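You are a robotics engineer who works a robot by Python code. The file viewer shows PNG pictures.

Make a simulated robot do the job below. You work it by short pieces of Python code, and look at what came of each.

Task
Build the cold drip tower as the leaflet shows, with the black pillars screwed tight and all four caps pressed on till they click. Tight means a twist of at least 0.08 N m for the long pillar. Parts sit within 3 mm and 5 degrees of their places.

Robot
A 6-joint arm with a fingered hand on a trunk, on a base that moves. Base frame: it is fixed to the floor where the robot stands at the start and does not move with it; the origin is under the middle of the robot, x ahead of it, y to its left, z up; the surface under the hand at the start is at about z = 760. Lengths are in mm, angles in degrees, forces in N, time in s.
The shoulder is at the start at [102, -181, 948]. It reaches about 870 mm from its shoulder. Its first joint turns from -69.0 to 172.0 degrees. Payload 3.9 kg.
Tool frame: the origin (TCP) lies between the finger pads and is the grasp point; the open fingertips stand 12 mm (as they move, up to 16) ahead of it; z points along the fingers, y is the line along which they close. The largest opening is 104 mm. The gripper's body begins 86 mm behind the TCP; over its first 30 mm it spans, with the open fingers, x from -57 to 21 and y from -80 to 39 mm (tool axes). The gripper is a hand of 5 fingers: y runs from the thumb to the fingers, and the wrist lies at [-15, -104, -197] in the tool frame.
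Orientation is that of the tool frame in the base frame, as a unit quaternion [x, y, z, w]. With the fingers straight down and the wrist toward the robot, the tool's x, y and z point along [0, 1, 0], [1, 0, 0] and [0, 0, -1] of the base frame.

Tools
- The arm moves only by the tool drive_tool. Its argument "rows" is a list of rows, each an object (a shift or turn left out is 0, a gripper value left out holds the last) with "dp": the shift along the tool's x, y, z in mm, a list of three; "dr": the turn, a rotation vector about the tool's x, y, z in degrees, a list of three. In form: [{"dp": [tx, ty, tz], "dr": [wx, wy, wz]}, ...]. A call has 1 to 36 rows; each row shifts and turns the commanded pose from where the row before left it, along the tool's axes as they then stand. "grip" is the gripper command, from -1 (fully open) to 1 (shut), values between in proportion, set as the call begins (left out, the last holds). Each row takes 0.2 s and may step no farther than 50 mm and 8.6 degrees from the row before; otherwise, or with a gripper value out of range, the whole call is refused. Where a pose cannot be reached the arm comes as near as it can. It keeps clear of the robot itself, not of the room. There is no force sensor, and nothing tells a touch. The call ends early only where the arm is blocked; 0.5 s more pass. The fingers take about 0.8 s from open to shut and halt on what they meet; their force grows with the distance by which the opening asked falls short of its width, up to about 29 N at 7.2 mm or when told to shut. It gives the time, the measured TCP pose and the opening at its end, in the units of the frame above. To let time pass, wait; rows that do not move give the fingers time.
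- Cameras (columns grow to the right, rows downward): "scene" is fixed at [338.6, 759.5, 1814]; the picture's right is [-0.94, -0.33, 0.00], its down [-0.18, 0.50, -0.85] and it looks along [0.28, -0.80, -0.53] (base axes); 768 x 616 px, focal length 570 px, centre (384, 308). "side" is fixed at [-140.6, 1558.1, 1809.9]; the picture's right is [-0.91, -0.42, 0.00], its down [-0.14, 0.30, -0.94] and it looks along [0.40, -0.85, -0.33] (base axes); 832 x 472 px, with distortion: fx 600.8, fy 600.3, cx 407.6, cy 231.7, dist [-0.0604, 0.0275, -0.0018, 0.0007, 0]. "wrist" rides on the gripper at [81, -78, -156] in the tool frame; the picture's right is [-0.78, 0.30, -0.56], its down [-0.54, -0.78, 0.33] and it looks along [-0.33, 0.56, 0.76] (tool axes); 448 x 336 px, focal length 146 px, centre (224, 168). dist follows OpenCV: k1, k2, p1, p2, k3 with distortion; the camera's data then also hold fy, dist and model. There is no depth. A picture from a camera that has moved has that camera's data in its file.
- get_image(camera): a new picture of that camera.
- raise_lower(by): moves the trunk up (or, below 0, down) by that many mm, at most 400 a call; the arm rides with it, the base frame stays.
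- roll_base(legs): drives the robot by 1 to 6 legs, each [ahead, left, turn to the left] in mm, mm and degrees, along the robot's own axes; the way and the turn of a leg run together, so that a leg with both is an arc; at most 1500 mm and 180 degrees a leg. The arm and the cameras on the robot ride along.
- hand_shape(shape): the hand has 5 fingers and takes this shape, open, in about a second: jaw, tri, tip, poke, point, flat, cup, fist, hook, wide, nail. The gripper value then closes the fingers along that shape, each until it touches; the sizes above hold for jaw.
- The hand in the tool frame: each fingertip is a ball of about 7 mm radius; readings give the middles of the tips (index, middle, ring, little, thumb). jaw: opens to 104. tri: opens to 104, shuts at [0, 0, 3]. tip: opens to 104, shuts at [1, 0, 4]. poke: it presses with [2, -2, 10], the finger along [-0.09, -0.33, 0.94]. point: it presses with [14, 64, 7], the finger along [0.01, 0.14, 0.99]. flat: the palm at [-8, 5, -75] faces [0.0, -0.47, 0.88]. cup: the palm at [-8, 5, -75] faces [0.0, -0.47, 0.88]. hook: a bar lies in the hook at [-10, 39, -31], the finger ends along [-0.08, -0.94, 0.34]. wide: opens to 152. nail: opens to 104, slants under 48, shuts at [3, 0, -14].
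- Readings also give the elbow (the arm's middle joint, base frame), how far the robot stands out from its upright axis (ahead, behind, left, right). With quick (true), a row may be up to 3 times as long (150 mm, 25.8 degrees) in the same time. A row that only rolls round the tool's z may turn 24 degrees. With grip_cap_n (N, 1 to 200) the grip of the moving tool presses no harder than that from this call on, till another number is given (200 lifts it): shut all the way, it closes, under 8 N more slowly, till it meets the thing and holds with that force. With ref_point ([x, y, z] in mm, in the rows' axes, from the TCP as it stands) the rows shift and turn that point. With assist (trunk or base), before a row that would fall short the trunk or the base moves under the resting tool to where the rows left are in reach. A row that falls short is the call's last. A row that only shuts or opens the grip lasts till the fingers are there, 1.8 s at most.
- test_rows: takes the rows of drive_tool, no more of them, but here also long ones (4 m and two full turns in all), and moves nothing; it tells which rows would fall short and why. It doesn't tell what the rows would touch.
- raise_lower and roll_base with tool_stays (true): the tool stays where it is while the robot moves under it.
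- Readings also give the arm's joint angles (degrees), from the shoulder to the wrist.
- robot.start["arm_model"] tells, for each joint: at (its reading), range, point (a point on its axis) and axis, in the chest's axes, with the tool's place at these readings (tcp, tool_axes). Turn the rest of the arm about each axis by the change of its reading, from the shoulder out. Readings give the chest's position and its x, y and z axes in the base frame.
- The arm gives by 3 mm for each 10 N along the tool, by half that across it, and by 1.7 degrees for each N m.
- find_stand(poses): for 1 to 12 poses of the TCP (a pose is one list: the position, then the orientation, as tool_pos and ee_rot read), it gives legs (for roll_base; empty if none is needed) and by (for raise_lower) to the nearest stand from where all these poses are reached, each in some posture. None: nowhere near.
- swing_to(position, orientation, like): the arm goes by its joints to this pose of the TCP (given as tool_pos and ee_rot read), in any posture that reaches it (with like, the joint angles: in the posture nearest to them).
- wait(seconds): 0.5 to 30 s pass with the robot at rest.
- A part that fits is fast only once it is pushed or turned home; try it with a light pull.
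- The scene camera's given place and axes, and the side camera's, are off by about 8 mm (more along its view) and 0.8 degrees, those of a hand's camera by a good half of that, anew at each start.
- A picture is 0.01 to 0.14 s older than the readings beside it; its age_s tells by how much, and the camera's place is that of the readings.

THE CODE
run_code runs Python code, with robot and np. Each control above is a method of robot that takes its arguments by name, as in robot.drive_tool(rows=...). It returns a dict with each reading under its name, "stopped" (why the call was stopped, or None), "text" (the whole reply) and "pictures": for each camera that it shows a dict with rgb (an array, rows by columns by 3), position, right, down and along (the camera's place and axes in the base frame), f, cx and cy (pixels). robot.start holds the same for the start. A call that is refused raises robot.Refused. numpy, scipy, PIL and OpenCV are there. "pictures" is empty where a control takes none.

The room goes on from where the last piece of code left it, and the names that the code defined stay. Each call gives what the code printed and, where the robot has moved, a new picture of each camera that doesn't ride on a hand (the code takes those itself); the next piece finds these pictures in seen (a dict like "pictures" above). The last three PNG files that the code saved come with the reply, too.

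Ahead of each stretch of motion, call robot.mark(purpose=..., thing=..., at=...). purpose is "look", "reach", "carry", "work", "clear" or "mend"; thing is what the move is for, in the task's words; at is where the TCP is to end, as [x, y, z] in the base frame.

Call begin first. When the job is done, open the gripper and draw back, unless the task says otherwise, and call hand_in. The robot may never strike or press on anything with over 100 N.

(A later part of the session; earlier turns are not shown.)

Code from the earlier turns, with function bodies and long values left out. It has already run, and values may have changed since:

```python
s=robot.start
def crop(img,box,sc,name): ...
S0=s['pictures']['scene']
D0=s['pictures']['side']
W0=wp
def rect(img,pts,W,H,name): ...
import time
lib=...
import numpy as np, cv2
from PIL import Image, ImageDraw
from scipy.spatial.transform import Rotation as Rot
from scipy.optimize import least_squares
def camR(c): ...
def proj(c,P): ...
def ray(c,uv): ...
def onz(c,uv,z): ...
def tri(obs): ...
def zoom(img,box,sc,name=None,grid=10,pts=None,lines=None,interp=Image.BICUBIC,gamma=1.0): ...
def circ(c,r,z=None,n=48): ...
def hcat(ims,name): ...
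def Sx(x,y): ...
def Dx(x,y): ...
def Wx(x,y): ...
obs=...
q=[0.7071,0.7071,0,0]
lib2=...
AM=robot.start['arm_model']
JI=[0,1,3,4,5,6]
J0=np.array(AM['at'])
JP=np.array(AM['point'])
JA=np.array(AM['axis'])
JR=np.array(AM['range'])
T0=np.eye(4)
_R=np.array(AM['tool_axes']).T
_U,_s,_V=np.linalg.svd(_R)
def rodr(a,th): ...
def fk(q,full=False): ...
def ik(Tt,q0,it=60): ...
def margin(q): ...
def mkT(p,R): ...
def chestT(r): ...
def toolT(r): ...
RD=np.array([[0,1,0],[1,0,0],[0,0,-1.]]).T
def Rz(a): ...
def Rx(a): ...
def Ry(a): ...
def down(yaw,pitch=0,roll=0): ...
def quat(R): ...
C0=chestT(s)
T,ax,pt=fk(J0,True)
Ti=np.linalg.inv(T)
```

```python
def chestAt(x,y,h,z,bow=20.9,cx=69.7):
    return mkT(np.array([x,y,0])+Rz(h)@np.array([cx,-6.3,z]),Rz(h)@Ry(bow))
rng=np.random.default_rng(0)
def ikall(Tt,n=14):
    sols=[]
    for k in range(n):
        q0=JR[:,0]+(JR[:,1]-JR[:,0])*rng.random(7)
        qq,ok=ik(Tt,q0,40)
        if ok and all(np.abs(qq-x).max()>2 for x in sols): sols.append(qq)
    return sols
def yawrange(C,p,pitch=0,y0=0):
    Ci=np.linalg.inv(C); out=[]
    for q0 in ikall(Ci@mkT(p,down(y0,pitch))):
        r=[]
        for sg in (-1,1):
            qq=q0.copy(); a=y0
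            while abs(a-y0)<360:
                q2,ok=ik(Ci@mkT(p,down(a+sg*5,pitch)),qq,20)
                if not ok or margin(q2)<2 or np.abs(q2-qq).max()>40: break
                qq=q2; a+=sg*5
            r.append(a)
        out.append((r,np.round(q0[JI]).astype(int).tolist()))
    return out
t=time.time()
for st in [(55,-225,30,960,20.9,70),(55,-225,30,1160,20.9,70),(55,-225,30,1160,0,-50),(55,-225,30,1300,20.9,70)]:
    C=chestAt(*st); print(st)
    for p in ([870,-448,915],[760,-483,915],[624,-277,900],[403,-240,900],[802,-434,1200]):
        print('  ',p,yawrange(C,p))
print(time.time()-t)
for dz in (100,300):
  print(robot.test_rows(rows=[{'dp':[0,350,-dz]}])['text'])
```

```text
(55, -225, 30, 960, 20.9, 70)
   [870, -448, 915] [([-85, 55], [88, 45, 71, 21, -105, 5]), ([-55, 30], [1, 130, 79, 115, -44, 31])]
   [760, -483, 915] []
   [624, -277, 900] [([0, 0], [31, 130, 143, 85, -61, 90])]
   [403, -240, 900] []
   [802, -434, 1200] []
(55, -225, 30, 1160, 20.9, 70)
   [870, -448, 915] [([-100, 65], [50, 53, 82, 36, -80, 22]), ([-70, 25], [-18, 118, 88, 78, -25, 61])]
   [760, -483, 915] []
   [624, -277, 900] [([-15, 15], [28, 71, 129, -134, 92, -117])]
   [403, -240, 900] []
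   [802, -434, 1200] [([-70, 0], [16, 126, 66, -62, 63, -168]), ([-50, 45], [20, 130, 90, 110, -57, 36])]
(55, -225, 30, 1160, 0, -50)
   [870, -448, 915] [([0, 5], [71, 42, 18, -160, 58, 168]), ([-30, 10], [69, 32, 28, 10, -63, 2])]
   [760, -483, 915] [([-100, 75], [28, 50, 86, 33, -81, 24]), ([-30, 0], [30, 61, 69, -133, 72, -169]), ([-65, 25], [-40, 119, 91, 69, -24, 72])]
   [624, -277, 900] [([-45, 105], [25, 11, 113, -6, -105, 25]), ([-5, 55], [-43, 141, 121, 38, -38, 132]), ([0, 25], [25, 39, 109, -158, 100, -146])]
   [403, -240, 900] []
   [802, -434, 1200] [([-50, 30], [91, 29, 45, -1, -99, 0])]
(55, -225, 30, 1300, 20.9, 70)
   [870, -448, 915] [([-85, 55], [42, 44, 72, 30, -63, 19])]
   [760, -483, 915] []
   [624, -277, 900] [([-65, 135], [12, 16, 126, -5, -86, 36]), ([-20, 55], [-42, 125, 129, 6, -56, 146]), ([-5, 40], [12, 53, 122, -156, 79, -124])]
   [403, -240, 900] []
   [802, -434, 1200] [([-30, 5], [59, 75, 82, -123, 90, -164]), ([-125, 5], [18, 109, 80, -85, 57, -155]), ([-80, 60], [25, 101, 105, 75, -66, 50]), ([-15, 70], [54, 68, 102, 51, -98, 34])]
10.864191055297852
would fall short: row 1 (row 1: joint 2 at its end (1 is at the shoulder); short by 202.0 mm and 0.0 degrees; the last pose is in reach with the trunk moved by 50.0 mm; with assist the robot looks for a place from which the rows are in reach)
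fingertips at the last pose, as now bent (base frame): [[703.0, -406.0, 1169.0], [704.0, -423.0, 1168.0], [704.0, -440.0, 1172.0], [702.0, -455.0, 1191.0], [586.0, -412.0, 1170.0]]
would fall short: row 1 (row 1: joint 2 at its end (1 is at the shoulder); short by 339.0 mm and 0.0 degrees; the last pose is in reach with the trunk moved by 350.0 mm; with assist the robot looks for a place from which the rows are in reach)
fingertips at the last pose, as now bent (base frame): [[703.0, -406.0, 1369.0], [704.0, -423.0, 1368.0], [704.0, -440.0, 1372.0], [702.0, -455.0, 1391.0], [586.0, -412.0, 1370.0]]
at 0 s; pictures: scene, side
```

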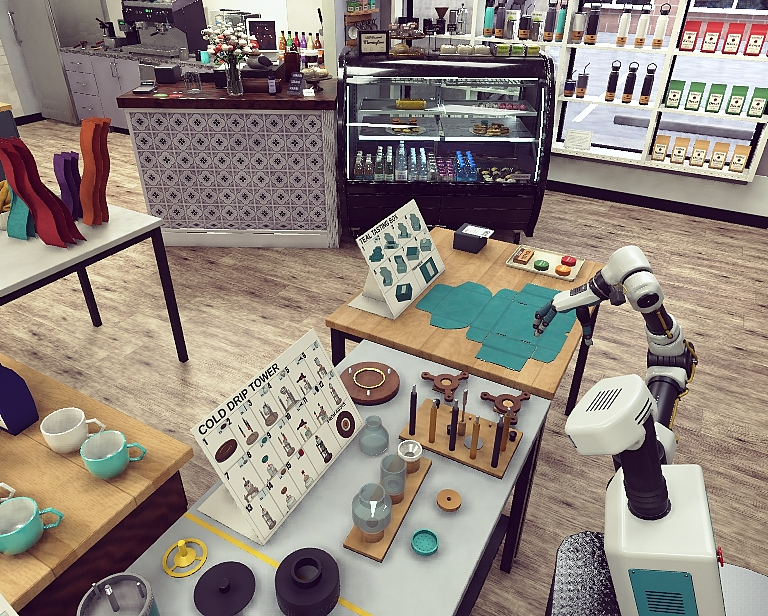

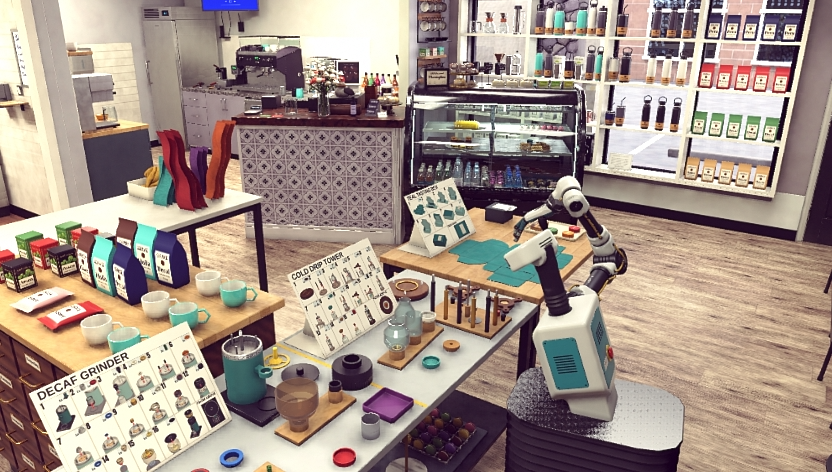

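```python
lib3 = r'''
def _pk1(a,u,v):
    u=u-a*(a@u); v=v-a*(a@v); return np.arctan2(a@np.cross(u,v),u@v)
def _pk2(a1,a2,u,v):
    # R(a1,t1) R(a2,t2) u = v
    c=a1@a2; al=(c*(a2@u)-a1@v)/(c*c-1); be=(c*(a1@v)-a2@u)/(c*c-1); cr=np.cross(a1,a2)
    g2=(u@u-al*al-be*be-2*al*be*c)/(cr@cr)
    if g2<0: return []
    o=[]
    for g in (np.sqrt(g2),-np.sqrt(g2)):
        z=al*a1+be*a2+g*cr; o.append((_pk1(a1,z,v),_pk1(a2,u,z)))
    return o
_SH=JP[1].copy(); _WR=JP[5].copy(); _WT=T0[:3,:3].T@(_WR-T0[:3,3])
_q4=np.arange(-20,150,0.25); _d4=np.array([np.linalg.norm(JP[3]+rodr(JA[3],np.radians(a-J0[3]))@(_WR-JP[3])-_SH) for a in _q4]); _im=_d4.argmax()
def ika(Tt,lim=True):
    w=Tt[:3,:3]@_WT+Tt[:3,3]; d=np.linalg.norm(w-_SH)
    if d>_d4[_im] or d<_d4[-1]: return []
    q4=np.interp(-d,-_d4[_im:],_q4[_im:]); R4=rodr(JA[3],np.radians(q4-J0[3]))
    u=JP[3]+R4@(_WR-JP[3])-_SH; out=[]
    for t1,t2 in _pk2(JA[0],JA[1],u,(w-_SH)*np.linalg.norm(u)/d):
        Rw=(rodr(JA[0],t1)@rodr(JA[1],t2)@R4).T@Tt[:3,:3]@T0[:3,:3].T
        for t5,t6 in _pk2(JA[4],JA[5],JA[6],Rw@JA[6]):
            Rr=(rodr(JA[4],t5)@rodr(JA[5],t6)).T@Rw; t7=_pk1(JA[6],JA[5],Rr@JA[5])
            q=J0+np.degrees([t1,t2,0,0,t5,t6,t7]); q[3]=q4; q=(q+180)%360-180
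            if not lim or margin(q)>=0: out.append(q)
    return out
def iknear(Tt,q0):
    ss=ika(Tt)
    if not ss: return None
    return min(ss,key=lambda x:np.abs(x-q0).sum())
'''
open('/workdir/lib3.py','w').write(lib3); exec(lib3)
print(ika(fk(J0),False), _d4[_im], _q4[_im], _d4[np.searchsorted(_q4,144)])
import re
for z in (700,900,1100,1250):
    for x in (650,700,750,800,850,900,950):
        t=robot.test_rows(rows=[{'dp':[-220+414.6,x-295.5,1068.9-z]}])['text']
        m=re.search(r'the last pose[^;)]*',t); print(z,x,m.group(0)[:120] if m else t[:100])
```

```text
[array([ 101.09,   89.68,    0.  ,  121.56,  115.86, -125.91,   40.01]), array([ 101.09,   89.68,    0.  ,  121.56,  -64.13,  125.9 , -139.99]), array([  90.26,  104.41,    0.  ,  121.56,  119.22, -110.32,   32.53]), array([  90.26,  104.41,    0.  ,  121.56,  -60.78,  110.31, -147.47])] 647.4038599029606 20.5 308.5021685665903
700 650 the last pose
700 700 the last pose
700 750 the last pose
700 800 the last pose
700 850 the last pose is in reach with the trunk moved by -50.0 mm
700 900 the last pose from here
700 950 the last pose from here
900 650 the last pose is in reach with the trunk moved by 50.0 mm
900 700 the last pose
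900 750 the last pose
900 800 the last pose
900 850 the last pose from here
900 900 the last pose from here
900 950 the last pose from here
1100 650 the last pose is in reach with the trunk moved by 150.0 mm
1100 700 the last pose
1100 750 the last pose is in reach with the trunk moved by 50.0 mm
1100 800 the last pose from here
1100 850 the last pose from here
1100 900 the last pose from here
1100 950 the last pose from here
1250 650 the last pose is in reach with the trunk moved by 150.0 mm
1250 700 the last pose is in reach with the trunk moved by 200.0 mm
1250 750 the last pose from here
1250 800 the last pose from here
1250 850 the last pose from here
1250 900 the last pose from here
1250 950 the last pose from here
at 0 s; pictures: scene, side
```

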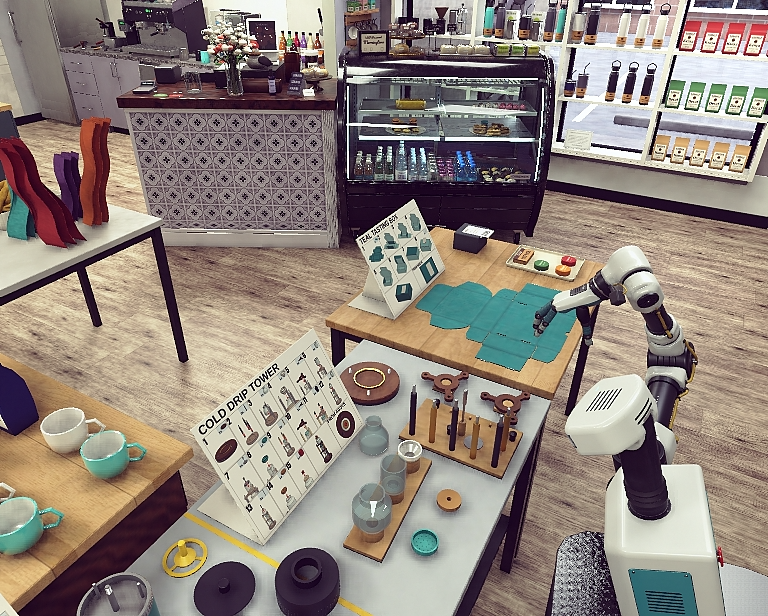

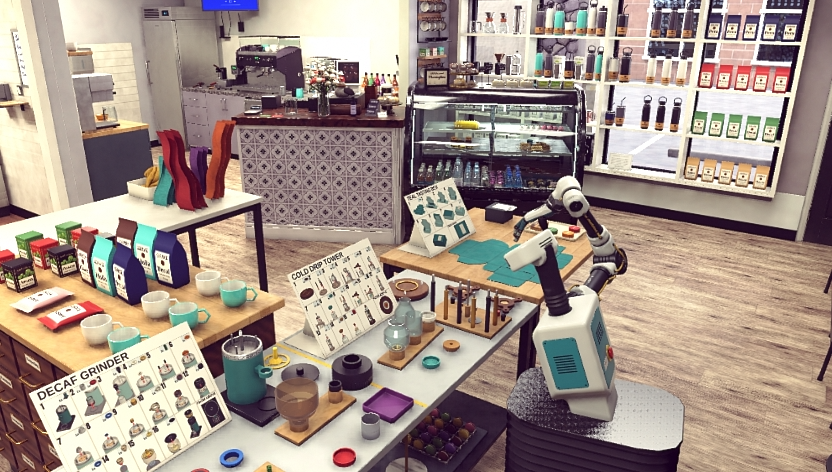

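```python
np.set_printoptions(precision=1)
def D2(x,y): return (400+x/3.5,160+y/3.5)
def S2(x,y): return (440+x/3,220+y/3)
out=[(490,727),(440,740),(400,790),(377,840),(378,880),(410,910),(600,960),(870,1012),(930,1018),(965,1005),(990,975),(995,870),(975,835),(900,795),(770,768)]
for z in (500,550,600):
    print(z,[onz(D0,D2(*p),z)[:2].round().tolist() for p in out])
    print('  S',[onz(S0,S2(*p),z)[:2].round().tolist() for p in [(490,940),(440,935),(390,945),(352,990),(335,1150),(860,1030),(980,1068)]])
print('leg foot',onz(S0,S2(195,1055),0),onz(S0,S2(228,1010),0))
zoom(W0,(0,150,230,336),4,'a.png',grid=20)
for p in [(20,186),(50,192),(75,208),(88,232),(88,255),(75,282),(45,310),(10,333)]:
    print([onz(W0,p,z)[:2].round().tolist() for z in (150,200,250,300)])
```

```text
500 [[257.0, -535.0], [302.0, -485.0], [316.0, -370.0], [313.0, -271.0], [293.0, -205.0], [250.0, -171.0], [63.0, -171.0], [-181.0, -198.0], [-233.0, -212.0], [-262.0, -244.0], [-282.0, -300.0], [-281.0, -481.0], [-260.0, -538.0], [-182.0, -584.0], [-46.0, -580.0]]
  S [[111.0, -357.0], [153.0, -348.0], [195.0, -322.0], [223.0, -265.0], [223.0, -113.0], [-187.0, -369.0], [-275.0, -363.0]]
550 [[242.0, -455.0], [286.0, -407.0], [299.0, -296.0], [296.0, -201.0], [276.0, -138.0], [235.0, -105.0], [55.0, -105.0], [-180.0, -131.0], [-230.0, -144.0], [-258.0, -176.0], [-277.0, -229.0], [-276.0, -403.0], [-255.0, -458.0], [-180.0, -502.0], [-49.0, -499.0]]
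  S [[120.0, -315.0], [161.0, -306.0], [200.0, -281.0], [227.0, -226.0], [227.0, -80.0], [-167.0, -326.0], [-252.0, -321.0]]
600 [[227.0, -375.0], [269.0, -329.0], [282.0, -223.0], [279.0, -131.0], [260.0, -70.0], [220.0, -39.0], [47.0, -39.0], [-178.0, -64.0], [-226.0, -77.0], [-253.0, -107.0], [-271.0, -158.0], [-270.0, -325.0], [-251.0, -378.0], [-179.0, -420.0], [-53.0, -417.0]]
  S [[128.0, -272.0], [168.0, -264.0], [206.0, -240.0], [232.0, -187.0], [231.0, -46.0], [-147.0, -283.0], [-229.0, -278.0]]
leg foot [ 341.9 -507.2    0. ] [ 314.5 -578.2    0. ]
[[251.0, 136.0], [249.0, 114.0], [248.0, 92.0], [246.0, 71.0]]
[[274.0, 36.0], [271.0, 18.0], [269.0, 1.0], [266.0, -16.0]]
[[250.0, -94.0], [248.0, -106.0], [247.0, -117.0], [246.0, -128.0]]
[[173.0, -214.0], [175.0, -219.0], [177.0, -225.0], [180.0, -230.0]]
[[86.0, -279.0], [92.0, -282.0], [98.0, -284.0], [104.0, -287.0]]
[[-20.0, -303.0], [-9.0, -304.0], [2.0, -306.0], [13.0, -307.0]]
[[-124.0, -271.0], [-108.0, -274.0], [-92.0, -277.0], [-76.0, -280.0]]
[[-198.0, -220.0], [-178.0, -226.0], [-159.0, -231.0], [-140.0, -236.0]]
at 0 s; pictures: a.png
```

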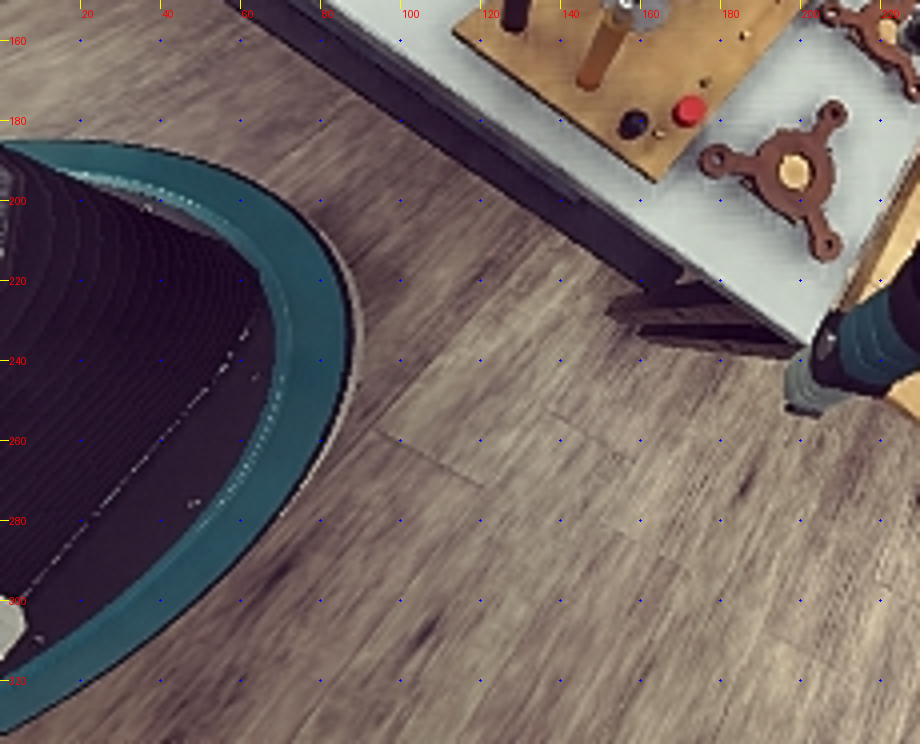

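```python
print(tri([(S0,(550.3,400.5)),(D0,D2(483,507)),(W0,(202,236.5))]))
def chestH(x,y,hd,h):
    return chestAt(x,y,hd,960+h,20.9*(1-h/375),69.7-0.33*h)
def brA(Tt):
    ss=[q for q in ika(Tt) if abs(q[4])<125 and q[5]<0 and q[1]<97]
    return min(ss,key=lambda q:q[1]) if ss else None
def okq(q): return q is not None and margin(q)>4 and q[3]>28 and q[5]<-15
def yr(C,p,step=10,pitch=0):
    Ci=np.linalg.inv(C); ys=[a for a in range(-130,150,step) if okq(brA(Ci@mkT(p,down(a,pitch))))]
    return (min(ys),max(ys)) if ys else None
nn=np.array([0.986,-0.166]); tt=np.array([0.166,0.986])
studs=[(780,-372,915),(758,-484,915),(869,-448,915)]
picks=[(624,-277,900),(514,-259,900),(403,-240,900)]
res=[]
t=time.time()
for lat in (-50,-125,-200,-275,-350):
  for hd in (0,15,30,45,60):
    for h in (100,200,300):
        xy=nn*85+tt*lat; C=chestH(xy[0],xy[1],hd,h)
        a=[yr(C,p) for p in studs]
        if None in a: continue
        sc_=min(x[1]-x[0] for x in a)
        if sc_<90: continue
        b=[yr(C,p) for p in picks]
        print(xy.round(),hd,h,a,b)
print(time.time()-t)
```

```text
(array([ 296.6, -554.9,  751.8]), array([ 3.5, -0.8, -1.7,  2.4,  1.4, -2.4]))
[ 76. -63.] 30 200 [(-50, 80), (-70, 60), (-70, 20)] [(120, 130), None, None]
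[  63. -137.] 30 100 [(-20, 70), (-60, 70), (-90, 40)] [(120, 120), None, None]
[  63. -137.] 30 200 [(-40, 80), (-60, 70), (-70, 30)] [(-20, 120), (140, 140), None]
[  63. -137.] 45 300 [(-70, 80), (-90, 70), (-70, 20)] [(-50, 140), None, None]
[  51. -211.] 30 200 [(-30, 90), (-40, 80), (-70, 30)] [(0, 110), (100, 130), None]
[  51. -211.] 45 300 [(-60, 90), (-80, 80), (-60, 30)] [(-20, 140), (140, 140), None]
[  38. -285.] 30 200 [(-30, 90), (-30, 80), (-60, 40)] [(20, 100), (70, 110), None]
[  26. -359.] 45 200 [(-20, 100), (-40, 100), (-70, 50)] [(10, 120), (80, 140), (130, 140)]
[  26. -359.] 60 300 [(-50, 100), (-70, 100), (-60, 40)] [(-10, 140), (130, 140), (130, 140)]
6.331093788146973
at 0 s; pictures: none, as the robot has not moved
```

```python
lib4 = r'''
from scipy.spatial.transform import Slerp
from scipy.interpolate import PchipInterpolator
def xf(T,P): return np.asarray(P,float)@T[:3,:3].T+T[:3,3]
def seg(a,b,r0,r1=None,n=None):
    a=np.array(a,float); b=np.array(b,float); r1=r0 if r1 is None else r1
    n=n or max(2,int(np.linalg.norm(b-a)/(0.6*min(r0,r1)))+1)
    return [np.r_[a+(b-a)*t,r0+(r1-r0)*t] for t in np.linspace(0,1,n)]
def armspheres(C,q):
    T,ax,pt=fk(q,True); P=xf(C,pt); A=ax@C[:3,:3].T
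    sh,el,wr=P[1],P[2],P[4]
    S=seg(sh,el,60,52)+seg(el-A[2]*20,el+A[2]*20,62)+seg(P[3],wr,52,45)+seg(wr-A[4]*45,wr+A[4]*45,50)
    return np.array(S)
def handspheres(T,tips):
    S=seg([-15,-104,-197],[-15,-62,-142],42,36)+seg([81,-78,-156],[70,-85,-170],22)
    for x in (-42,-18,6): S+=seg([x*0.7-5,-50,-135],[x,22,-72],19,16)
    for x,t in zip((8,-11,-30,-48),tips[:4]):
        t=np.array(t,float); k=np.array([x,28,-68.]); m=(k+t)/2; d=np.linalg.norm(t-k)
        m=m+np.array([0,1,0])*np.sqrt(max(42**2-d*d/4,0))
        S+=seg(k,m,11,10)+seg(m,t,9,7)
    t=np.array(tips[4],float); k=np.array([0,-35,-100.]); m=(k+t)/2+np.array([0,-12,0])
    S+=seg(k,m,17,12)+seg(m,t,11,7)
    S=np.array(S); S[:,:3]=xf(T,S[:,:3]); return S
def sphlines(c,S):
    L=[]
    for x in S:
        u=proj(c,x[:3]); dep=(x[:3]-c['position'])@camR(c)[2]
        if dep<20: continue
        r=c['f']*x[3]/dep; a=np.linspace(0,2*np.pi,20); L.append(np.stack([u[0]+r*np.cos(a),u[1]+r*np.sin(a)],1))
    return L
OB={}   # name: (x,y,r,ztop) upright cylinders
def clear(S,skip=()):
    best=(1e9,None)
    for k,(x,y,r,zt) in OB.items():
        if k in skip: continue
        dr=np.maximum(np.hypot(S[:,0]-x,S[:,1]-y)-r,0); dz=np.maximum(S[:,2]-zt,0)
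        d=(np.hypot(dr,dz)-S[:,3]).min()
        if d<best[0]: best=(d,k)
    d=(np.sqrt(((S[:,None,:3]-LEAF[None])**2).sum(-1)).min(1)-S[:,3]).min()
    if d<best[0]: best=(d,'leaflet')
    on=S[:,:2]@np.array([0.986,-0.166])+S[:,3]>385
    if on.any() and 'table' not in skip:
        d=(S[on,2]-S[on,3]-757).min()
        if d<best[0]: best=(d,'table')
    return best
'''
open('/workdir/lib4.py','w').write(lib4); exec(lib4)
# leaflet corners
def Sa(x,y): return (180+x/5,320+y/5)
lc=[tri([(S0,Sa(50,548)),(D0,Dx(84,250))]),tri([(S0,Sa(665,42)),(D0,Dx(488,62)),(W0,Wx(908,188))]),tri([(S0,Sa(922,520)),(W0,Wx(612,590))]),tri([(S0,Sa(418,1125)),(D0,Dx(277,668)),(W0,Wx(55,60))])]
for x in lc: print(x)
L4=np.array([x[0] for x in lc])
LEAF=np.array([(1-u)*((1-v)*L4[0]+v*L4[3])+u*((1-v)*L4[1]+v*L4[2]) for u in np.linspace(0,1,24) for v in np.linspace(0,1,16)])
OB.update(blk1=(624,-277,8,932),blk2=(514,-259,8,932),blk3=(403,-240,8,932),br1=(569,-268,8,905),br2=(458,-250,8,905),br3=(394,-303,8,905),needle=(504,-321,5,916),carafe=(706,-214,40,850),funnel=(597,-170,30,830),chamber=(605,-69,30,880),globe=(617,37,45,905),filter=(450,-313,6,850))
Tm=toolT(s)
S=np.vstack([armspheres(C0,J0),handspheres(Tm,s['fingertips'])])
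zoom(S0,(500,230,720,480),4.5,'a.png',grid=0,lines=sphlines(S0,S[::2]))
zoom(S0,(520,250,650,360),9,'b.png',grid=0,pts=proj(S0,xf(Tm,s['fingertips'])))
zoom(W0,(170,110,330,290),6,'c.png',grid=0,lines=sphlines(W0,np.c_[xf(Tm,s['fingertips']),[7]*5]))
```

```text
(array([ 966.4,  115.2, 1030.3]), array([-0.1, -0. ,  0.2,  0.1]))
(array([ 896.5, -293.4, 1028.2]), array([ 0.5, -1.3, -0.7,  1.9, -0.3, -0.3]))
(array([ 758.7, -273. ,  767.1]), array([-0.2, -0.5, -0.8,  0.4]))
(array([820.7, 140. , 772.1]), array([ 0.8,  0.9, -0.4, -0.2,  1.5, -0.9]))
at 0 s; pictures: a.png, b.png, c.png
```

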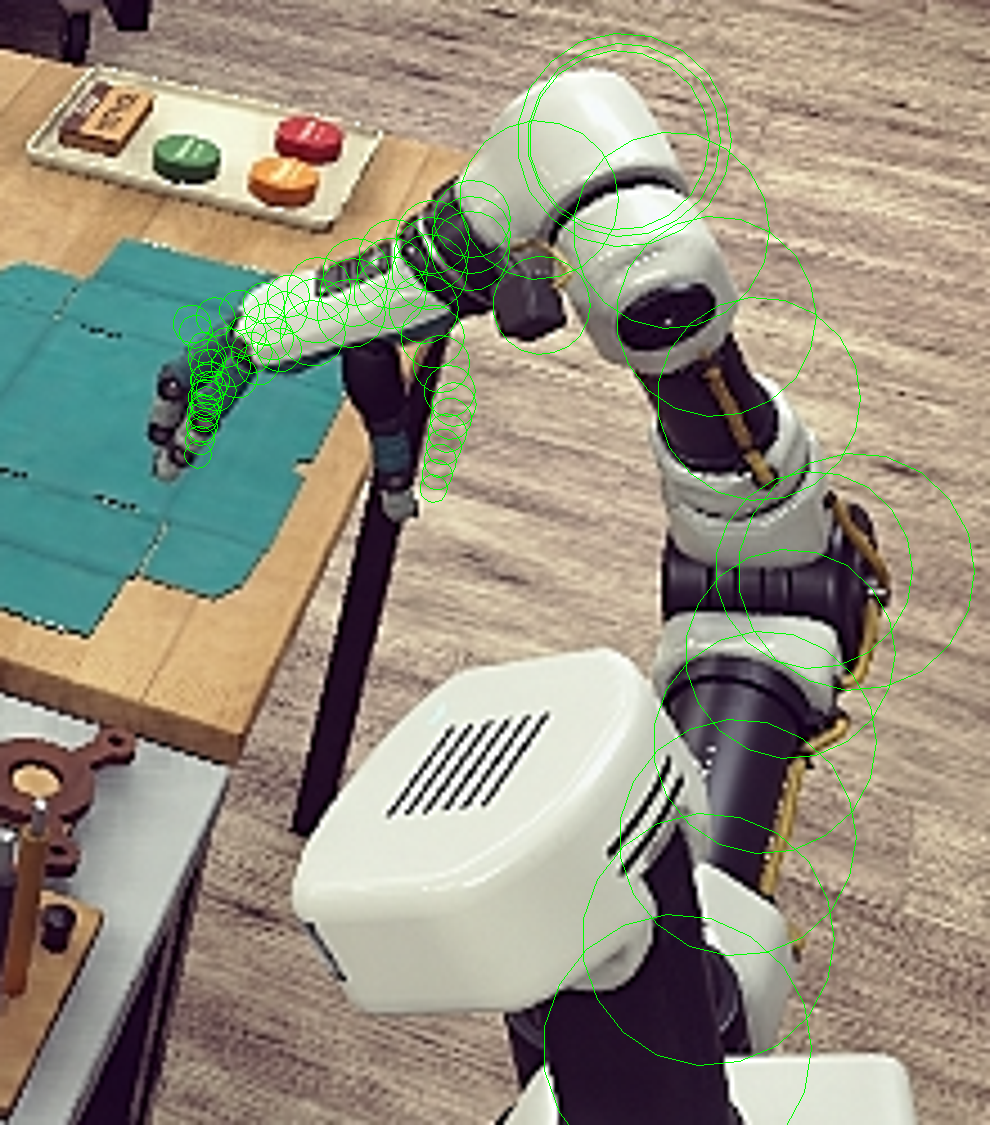

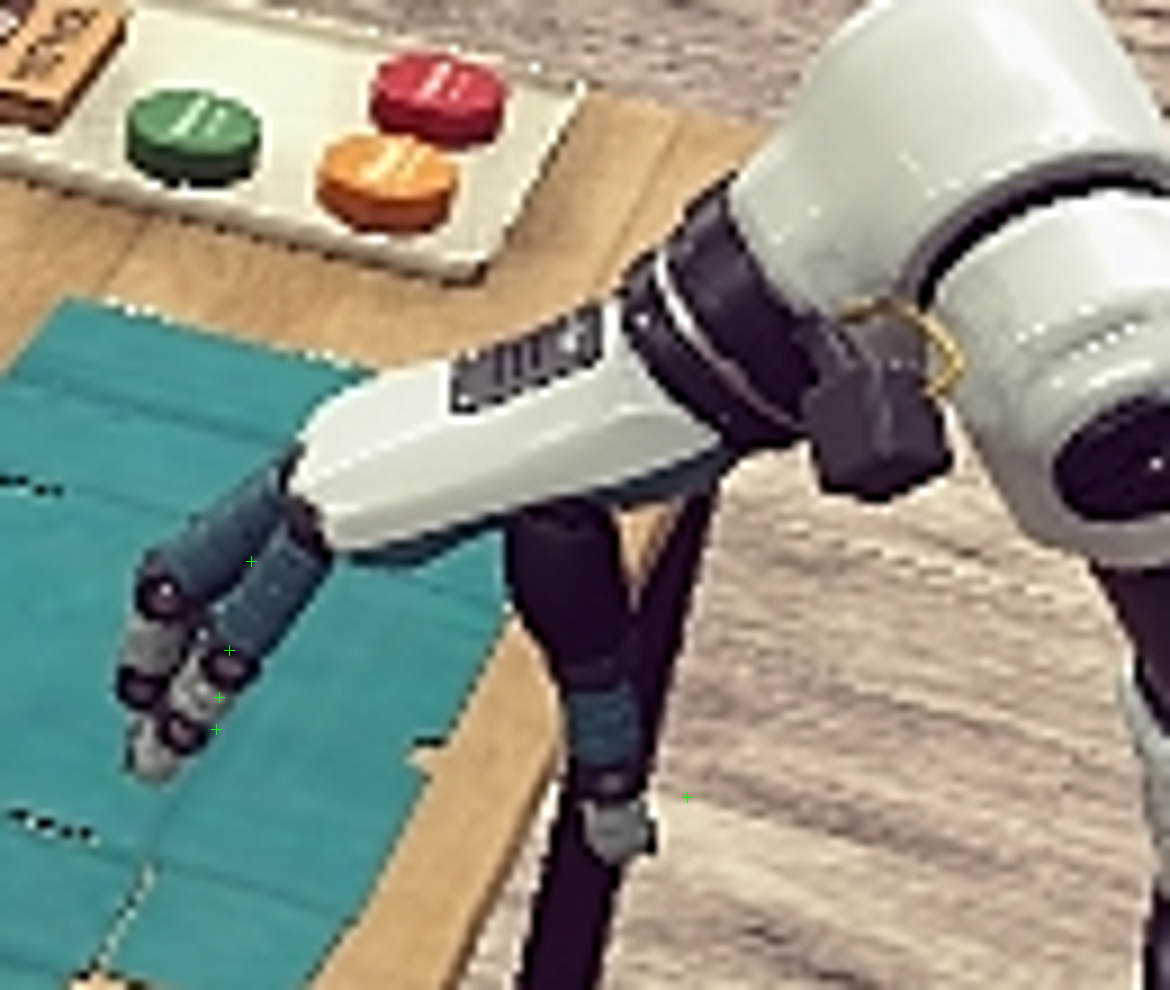

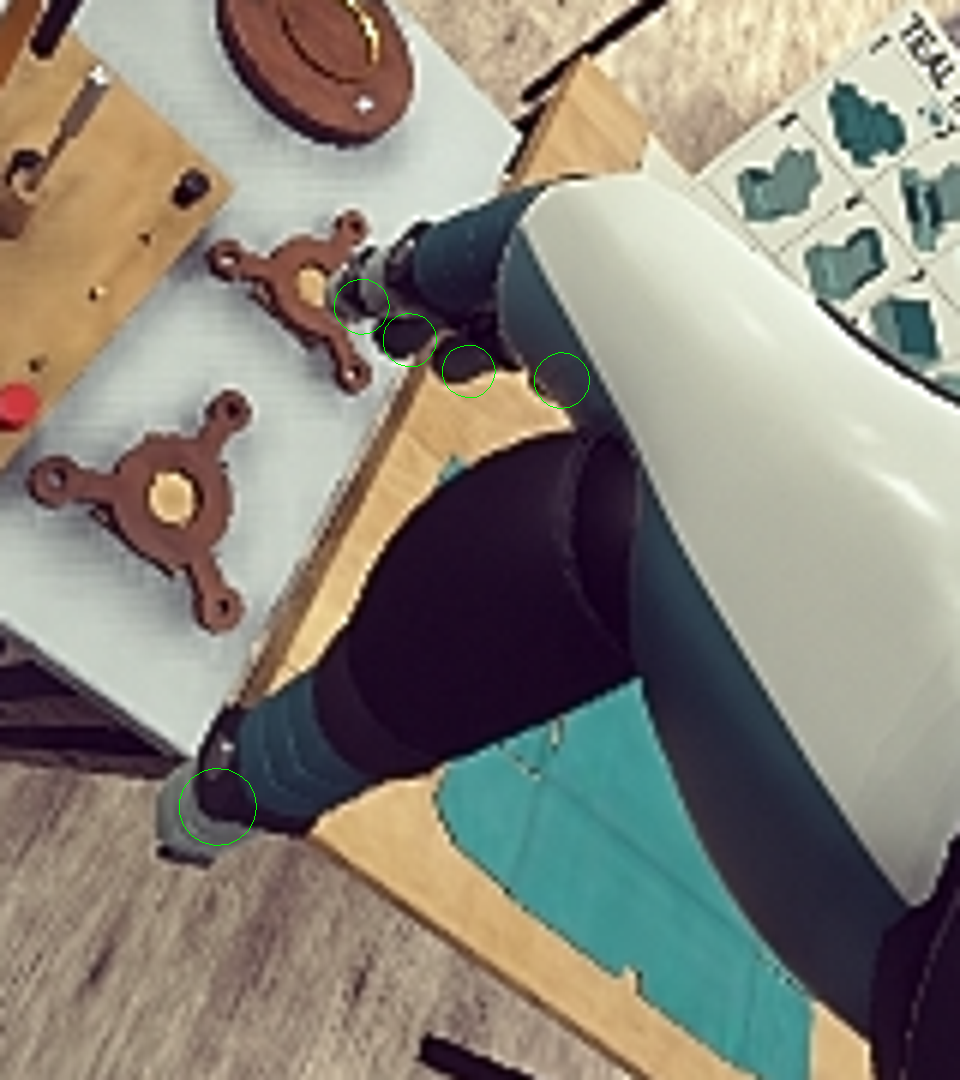

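```python
lib5 = r'''
def adj(c,x,T=None):
    """correct a camera: x[:3] shift, x[3:6] rotation (deg), both in the camera's own axes"""
    R=camR(c); o=dict(c); o['position']=np.asarray(c['position'],float)+R.T@x[:3]
    R2=Rot.from_rotvec(np.radians(x[3:6])).as_matrix()@R
    o['right'],o['down'],o['along']=R2; return o
CAL={'S':np.zeros(6),'D':np.zeros(6),'W':np.zeros(6)}
VIEWS={}   # name -> (kind, raw cam)
OBS={}     # point -> {view: uv}
KNOWN=[]   # (view, xyz, uv, sigma)
def cam(v): k,c=VIEWS[v]; return adj(c,CAL[k])
def BA(sig=0.5,verbose=True,wpose=(0.3,0.06)):
    names=[n for n in OBS if len(OBS[n])>=2]
    wv=[v for v in VIEWS if VIEWS[v][0]=='W' and any(v in OBS[n] for n in names)]
    P0=np.array([tri([(cam(v),uv) for v,uv in OBS[n].items()])[0] for n in names])
    byv={}
    for i,n in enumerate(names):
        for v,uv in OBS[n].items(): byv.setdefault(v,[]).append((i,uv))
    byv={v:(np.array([a for a,b in l]),np.array([b for a,b in l])) for v,l in byv.items()}
    pr={'S':np.r_[6,6,10,.6,.6,.6],'D':np.r_[6,6,10,.6,.6,.6],'W':np.r_[3,3,5,.35,.35,.35]}
    def f(x,split=False):
        cal={k:x[6*i:6*i+6] for i,k in enumerate('SDW')}; dv=x[18:18+6*len(wv)].reshape(-1,6); P=x[18+6*len(wv):].reshape(-1,3)
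        r=[cal[k]/pr[k] for k in 'SDW']+[(dv/np.r_[[wpose[0]]*3,[wpose[1]]*3]).ravel()]; rr={}
        cs={}
        for v,(k,c) in VIEWS.items():
            if v in byv or any(kn[0]==v for kn in KNOWN): cs[v]=adj(c,cal[k]+(dv[wv.index(v)] if v in wv else 0))
        for v,(ii,uv) in byv.items():
            e=proj(cs[v],P[ii])-uv; rr[v]=e; r.append(e.ravel()/sig)
        ek=[]
        for v,X,uv,sg in KNOWN:
            e=proj(cs[v],X)-np.array(uv); ek.append(e); r.append(e/sg)
        return (rr,ek) if split else np.concatenate(r)
    x0=np.r_[CAL['S'],CAL['D'],CAL['W'],np.zeros(6*len(wv)),P0.ravel()]
    o=least_squares(f,x0,loss='soft_l1',f_scale=2.0,x_scale='jac')
    for i,k in enumerate('SDW'): CAL[k]=o.x[6*i:6*i+6]
    cov=np.linalg.inv(o.jac.T@o.jac); sd=np.sqrt(np.diag(cov))
    P=o.x[18+6*len(wv):].reshape(-1,3); sP=sd[18+6*len(wv):].reshape(-1,3); rr,ek=f(o.x,True)
    if verbose:
        for i,k in enumerate('SDW'): print(k,np.round(CAL[k],2).tolist(),np.round(sd[6*i:6*i+6],2).tolist())
        for v in rr:
            e=np.linalg.norm(rr[v],axis=1); print(v,len(e),'rms %.2f'%np.sqrt((e**2).mean()),'worst',names[byv[v][0][e.argmax()]],'%.1f'%e.max())
        print('known',np.round(ek,1).tolist())
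    return dict(zip(names,P)),dict(zip(names,sP))
'''
open('/workdir/lib5.py','w').write(lib5); exec(lib5)
VIEWS.update(S=('S',S0),D=('D',D0),W0=('W',W0))
nm={id(S0):'S',id(D0):'D',id(W0):'W0'}
for k,o in obs.items():
    OBS[k]={nm[id(c)]:uv for c,uv in o}
OBS['tabfront']={'S':(550.3,400.5),'D':D2(483,507),'W0':(202,236.5)}
OBS['leafTR']={'S':Sa(665,42),'D':Dx(488,62),'W0':Wx(908,188)}
OBS['leafBL']={'S':Sa(418,1125),'D':Dx(277,668),'W0':Wx(55,60)}
tips=xf(Tm,s['fingertips'])
KNOWN+=[('S',tips[4],(520+620/9,250+835/9),1.0),('S',tips[0],(520+155/9,250+752/9),1.0),('D',tips[0],D2(408,272),1.0),
 ('W0',tips[1],(170+403/6,110+336/6),2.0),('W0',tips[2],(170+465/6,110+360/6),2.0)]
P,sP=BA()
for k in P: print(k,P[k],sP[k])
```

```text
S [2.71, -3.39, -20.3, -0.03, -0.26, 0.47] [4.29, 4.48, 6.85, 0.19, 0.18, 0.29]
D [-0.61, 0.08, 8.38, 0.22, -0.11, 0.01] [5.09, 5.25, 10.03, 0.16, 0.14, 0.3]
W [0.47, 1.22, 3.18, 0.15, -0.27, 0.14] [1.75, 1.8, 2.81, 0.26, 0.27, 0.23]
S 25 rms 0.30 worst carafe 0.7
D 22 rms 0.34 worst globe 0.7
W0 23 rms 0.29 worst carafe 0.8
known [[-0.1, -1.3], [0.3, 0.1], [-0.1, 1.7], [0.3, -0.5], [-0.1, 0.8]]
blk1 [ 616.3 -281.5  930.6] [2.6 3.1 3.2]
blk2 [ 506.5 -264.   930.9] [2.2 2.8 2.9]
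blk3 [ 395.8 -246.1  930.1] [1.9 2.6 2.8]
br1 [ 561.2 -272.9  904.4] [2.4 3.  3.2]
br2 [ 450.9 -255.3  902.9] [2.1 2.7 3. ]
br3 [ 386.2 -307.4  903.3] [1.9 2.7 3. ]
needle [ 495.9 -324.6  915.9] [2.2 2.8 3. ]
lid [ 474.3 -105.2  775.1] [2.7 3.2 3.6]
studA [ 773.1 -376.3  791.8] [3.8 4.1 4.4]
studB [ 750.4 -487.8  791.3] [3.8 4.7 4.6]
studC [ 859.3 -450.8  791.2] [4.5 4.7 5. ]
sp1 [ 582.7 -509.5  779. ] [3.2 4.5 4.7]
sp2 [ 399.7 -478.8  777.3] [2.3 3.9 4.2]
funnel [ 589.7 -175.3  824.5] [2.8 3.2 3.6]
cyl [599.3 -74.6 872.8] [2.8 3.3 3.5]
carafe [ 699.7 -219.3  843.8] [3.2 3.5 3.9]
globe [609.7  32.5 894.6] [3.2 5.  5. ]
sieve [495.3  18.3 774.8] [2.9 3.5 3.8]
rackc1 [ 372.8 -220.9  765.1] [2.4 2.9 3.6]
rackc2 [ 344.5 -386.7  765.7] [2.2 3.2 3.9]
rackc3 [ 617. -431.  769.] [3.2 4.  4.5]
tabc [ 884.9 -640.   763. ] [ 6.9 13.2  9.1]
tabfront [ 288.4 -556.7  754.8] [2.1 4.6 4.7]
leafTR [ 892.1 -298.  1025.6] [3.8 3.8 3.8]
leafBL [816.8 136.3 762.9] [4.3 4.3 5. ]
at 0 s; pictures: none, as the robot has not moved
```

```python
def setOB():
    for k,r in dict(blk1=8,blk2=8,blk3=8,br1=8,br2=8,br3=8,needle=5,carafe=40,funnel=30,cyl=30,globe=45).items():
        OB[k]=(P[k][0],P[k][1],r,P[k][2]+2)
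    OB.pop('chamber',None); OB['filter']=(443,-317,6,850)
setOB(); LEAF=LEAF+np.array([-5,-4,-3])
TIPS=s['fingertips']
def yr2(C,p,step=5,pitch=0,skip=(),cl=15,lo=-130,hi=150):
    Ci=np.linalg.inv(C); ys=[]
    for a in range(lo,hi,step):
        q=brA(Ci@mkT(p,down(a,pitch)))
        if okq(q) and clear(armspheres(C,q),skip)[0]>cl: ys.append(a)
    if not ys: return None
    runs=np.split(np.array(ys),np.where(np.diff(ys)>step)[0]+1); r=max(runs,key=len)
    return (int(r[0]),int(r[-1]))
studs=[(773,-376,915),(750,-488,915),(859,-451,915)]
picks=[(616,-281,900),(506,-264,900),(396,-246,900)]
t=time.time()
for lat in (-150,-220,-290,-360):
  for hd in (25,35,45,55):
    for h in (200,250,300):
        xy=nn*72+tt*lat; C=chestH(xy[0],xy[1],hd,h)
        a=[yr2(C,p,10) for p in studs[::-1]]
        if None in a: continue
        if min(x[1]-x[0] for x in a)<100: continue
        b=[yr2(C,p,10) for p in picks]
        print(xy.round(),hd,h,a,b)
print(time.time()-t)
```

```text
[  23. -298.] 35 200 [(-60, 40), (-30, 90), (-20, 90)] [(10, 110), (70, 120), (130, 130)]
8.137667179107666
at 0 s; pictures: none, as the robot has not moved
```

```python
for lat in (-200,-250,-300):
  for hd in (28,34,40):
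    for h in (160,200,240):
        xy=nn*74+tt*lat; C=chestH(xy[0],xy[1],hd,h)
        a=[yr2(C,p,5,lo=-90,hi=110) for p in studs[::-1]]
        if None in a: continue
        b=[yr2(C,p,10) for p in picks[:2]]
        print(xy.round(),hd,h,a,b)
```

```text
[  40. -209.] 28 160 [(-75, 40), (25, 75), (-20, 80)] [(10, 110), (100, 130)]
[  40. -209.] 28 200 [(-65, 35), (-45, 80), (-35, 90)] [(0, 110), (90, 130)]
[  40. -209.] 28 240 [(-55, 25), (-55, 80), (-50, 85)] [(0, 110), (60, 120)]
[  40. -209.] 34 160 [(-80, 45), (65, 80), (-25, 85)] [(100, 120), (130, 140)]
[  40. -209.] 34 200 [(-75, 40), (55, 85), (-35, 90)] [(90, 120), (120, 140)]
[  40. -209.] 34 240 [(-65, 30), (40, 85), (-45, 90)] [(60, 120), (110, 140)]
[  40. -209.] 40 160 [(-90, 50), (85, 90), (65, 90)] [(130, 140), None]
[  40. -209.] 40 200 [(-80, 45), (75, 90), (55, 95)] [(120, 130), None]
[  40. -209.] 40 240 [(-75, 40), (70, 85), (35, 95)] [(110, 130), (140, 140)]
[  31. -259.] 28 160 [(-70, 45), (-30, 80), (-15, 80)] [(20, 100), (80, 110)]
[  31. -259.] 28 200 [(-60, 35), (-40, 85), (-35, 90)] [(20, 100), (70, 110)]
[  31. -259.] 28 240 [(-50, 25), (-50, 85), (-60, 85)] [(0, 100), (60, 110)]
[  31. -259.] 34 160 [(-75, 50), (55, 85), (-15, 85)] [(10, 110), (110, 130)]
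[  31. -259.] 34 200 [(-70, 45), (45, 90), (-30, 90)] [(10, 110), (90, 130)]
[  31. -259.] 34 240 [(-60, 35), (-50, 90), (-45, 90)] [(0, 110), (70, 130)]
[  31. -259.] 40 160 [(-85, 55), (80, 90), (45, 90)] [(110, 130), (140, 140)]
[  31. -259.] 40 200 [(-75, 50), (75, 95), (-30, 95)] [(100, 130), (130, 140)]
[  31. -259.] 40 240 [(-70, 40), (60, 95), (-40, 95)] [(80, 130), (120, 140)]
[  23. -308.] 28 160 [(-60, 45), (-20, 80), (-15, 85)] [(40, 90), (70, 100)]
[  23. -308.] 28 200 [(-50, 35), (-30, 85), (-40, 90)] [(30, 90), (60, 100)]
[  23. -308.] 28 240 [(-40, 25), (-50, 85), (-80, 80)] [(0, 100), (30, 100)]
[  23. -308.] 34 160 [(-70, 50), (25, 85), (-10, 85)] [(30, 100), (80, 120)]
[  23. -308.] 34 200 [(-60, 45), (-35, 90), (-25, 95)] [(20, 110), (70, 120)]
[  23. -308.] 34 240 [(-50, 35), (-45, 90), (-50, 90)] [(10, 110), (50, 120)]
[  23. -308.] 40 160 [(-75, 55), (70, 90), (-15, 90)] [(70, 120), (110, 140)]
[  23. -308.] 40 200 [(-70, 50), (65, 95), (-25, 95)] [(10, 120), (90, 140)]
[  23. -308.] 40 240 [(-60, 40), (50, 100), (-40, 95)] [(0, 120), (70, 130)]
at 0 s; pictures: none, as the robot has not moved
```

```python
lib6 = r'''
LAST={'r':robot.start}
LOG=[]
def upd(r,show=True):
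    LAST['r']=r; LOG.append({k:v for k,v in r.items() if k not in('pictures','text')})
    if show: print('t',r.get('time'),'pos',r['tool_pos'],'ypr',np.round(ypr(toolT(r)[:3,:3]),1).tolist(),'open',r['opening'],'q',r['joint angles'],'STOP' if r['stopped'] else '',r['stopped'] or '')
    return r
def ypr(R):
    yaw=np.degrees(np.arctan2(R[1,1],R[0,1])); M=RD.T@Rz(-yaw)@R
    a=Rot.from_matrix(M).as_euler('XYZ',degrees=True); return np.array([yaw,-a[0],a[1]])
def snap(name,fixed=False):
    r=robot.get_image(camera='wrist'); c=r['pictures']['wrist']; c['T']=toolT(LAST['r']); c['tips']=np.array(LAST['r']['fingertips'])
    VIEWS[name]=('W',c)
    if fixed:
        for k,n in (('S','scene'),('D','side')):
            c2=robot.get_image(camera=n)['pictures'][n]; c2['T']=c['T']; VIEWS[name+k]=(k,c2)
    return c
def legto(x,y,hd):
    x0,y0,h0=LAST['r']['robot x, y, heading']; th=np.radians(hd-h0)
    d=Rz(-h0-(hd-h0)/2)[:2,:2]@np.array([x-x0,y-y0])/(np.sinc(th/2/np.pi))
    return [float(d[0]),float(d[1]),float(hd-h0)]
'''
open('/workdir/lib6.py','w').write(lib6); exec(lib6)
robot.mark(purpose='reach',thing='black pillar',at=[616,-281,900])
r=upd(robot.raise_lower(by=200)); print(r['text'])
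snap('W1',True)
leg=legto(33,-235,28); print(leg)
r=upd(robot.roll_base(legs=[leg])); print(r['text'])
snap('W2',True)
zoom(VIEWS['W1'][1],(0,0,448,336),2.5,'a.png',grid=0); zoom(VIEWS['W2'][1],(0,0,448,336),2.5,'b.png',grid=0)
```

```text
t 3.1 pos [197.9, -414.4, 1338.5] ypr [-0.0, 14.0, 0.2] open 103.7 q [90.4, 98.2, 0.0, 122.4, 116.4, -114.9, 35.4]  
time: 3.1
tool_pos: [197.9, -414.4, 1338.5]
ee_rot: [0.702, 0.702, 0.087, 0.085]
opening: 103.7
shape: jaw
fingertips: [[6.0, 58.0, 3.5], [-10.5, 58.7, 4.1], [-28.3, 58.7, 0.4], [-42.5, 57.3, -19.4], [-0.2, -58.5, 2.2]]
joint angles: [90.4, 98.2, 0.0, 122.4, 116.4, -114.9, 35.4]
elbow: [-14.0, -509.1, 1206.7]
trunk travel left (down, up): [-282.0, 175.0]
robot x, y, heading: [-2.4, 2.5, -0.0]
stands out: [284.0, 284.0, 284.0, 585.0]
chest position: [-8.3, -3.5, 1179.2]
chest axes: [[0.9967, 0.0003, -0.0806], [0.0, 1.0, 0.0038], [0.0806, -0.0038, 0.9967]]
the hand was carried 99.0 mm aside
[-23.33953706021749, -241.40428355370491, 28.0]
t 5.9 pos [404.5, -511.9, 1337.1] ypr [28.3, 13.9, 0.0] open 103.7 q [90.3, 98.3, 0.0, 122.2, 116.4, -114.9, 35.3]  
time: 5.9
tool_pos: [404.5, -511.9, 1337.1]
ee_rot: [0.509, 0.852, 0.104, 0.062]
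opening: 103.7
shape: jaw
fingertips: [[6.0, 58.0, 3.5], [-10.5, 58.7, 4.1], [-28.3, 58.7, 0.4], [-42.5, 57.3, -19.4], [-0.2, -58.5, 2.2]]
joint angles: [90.3, 98.3, 0.0, 122.2, 116.4, -114.9, 35.3]
elbow: [263.4, -693.8, 1208.6]
trunk travel left (down, up): [-283.0, 175.0]
robot x, y, heading: [32.9, -236.9, 28.0]
stands out: [284.0, 286.0, 293.0, 586.0]
chest position: [29.7, -245.6, 1177.6]
chest axes: [[0.8787, 0.4705, -0.0807], [-0.4717, 0.8818, 0.0044], [0.0732, 0.0342, 0.9967]]
at 6 s; pictures: scene, side, a.png, b.png
```

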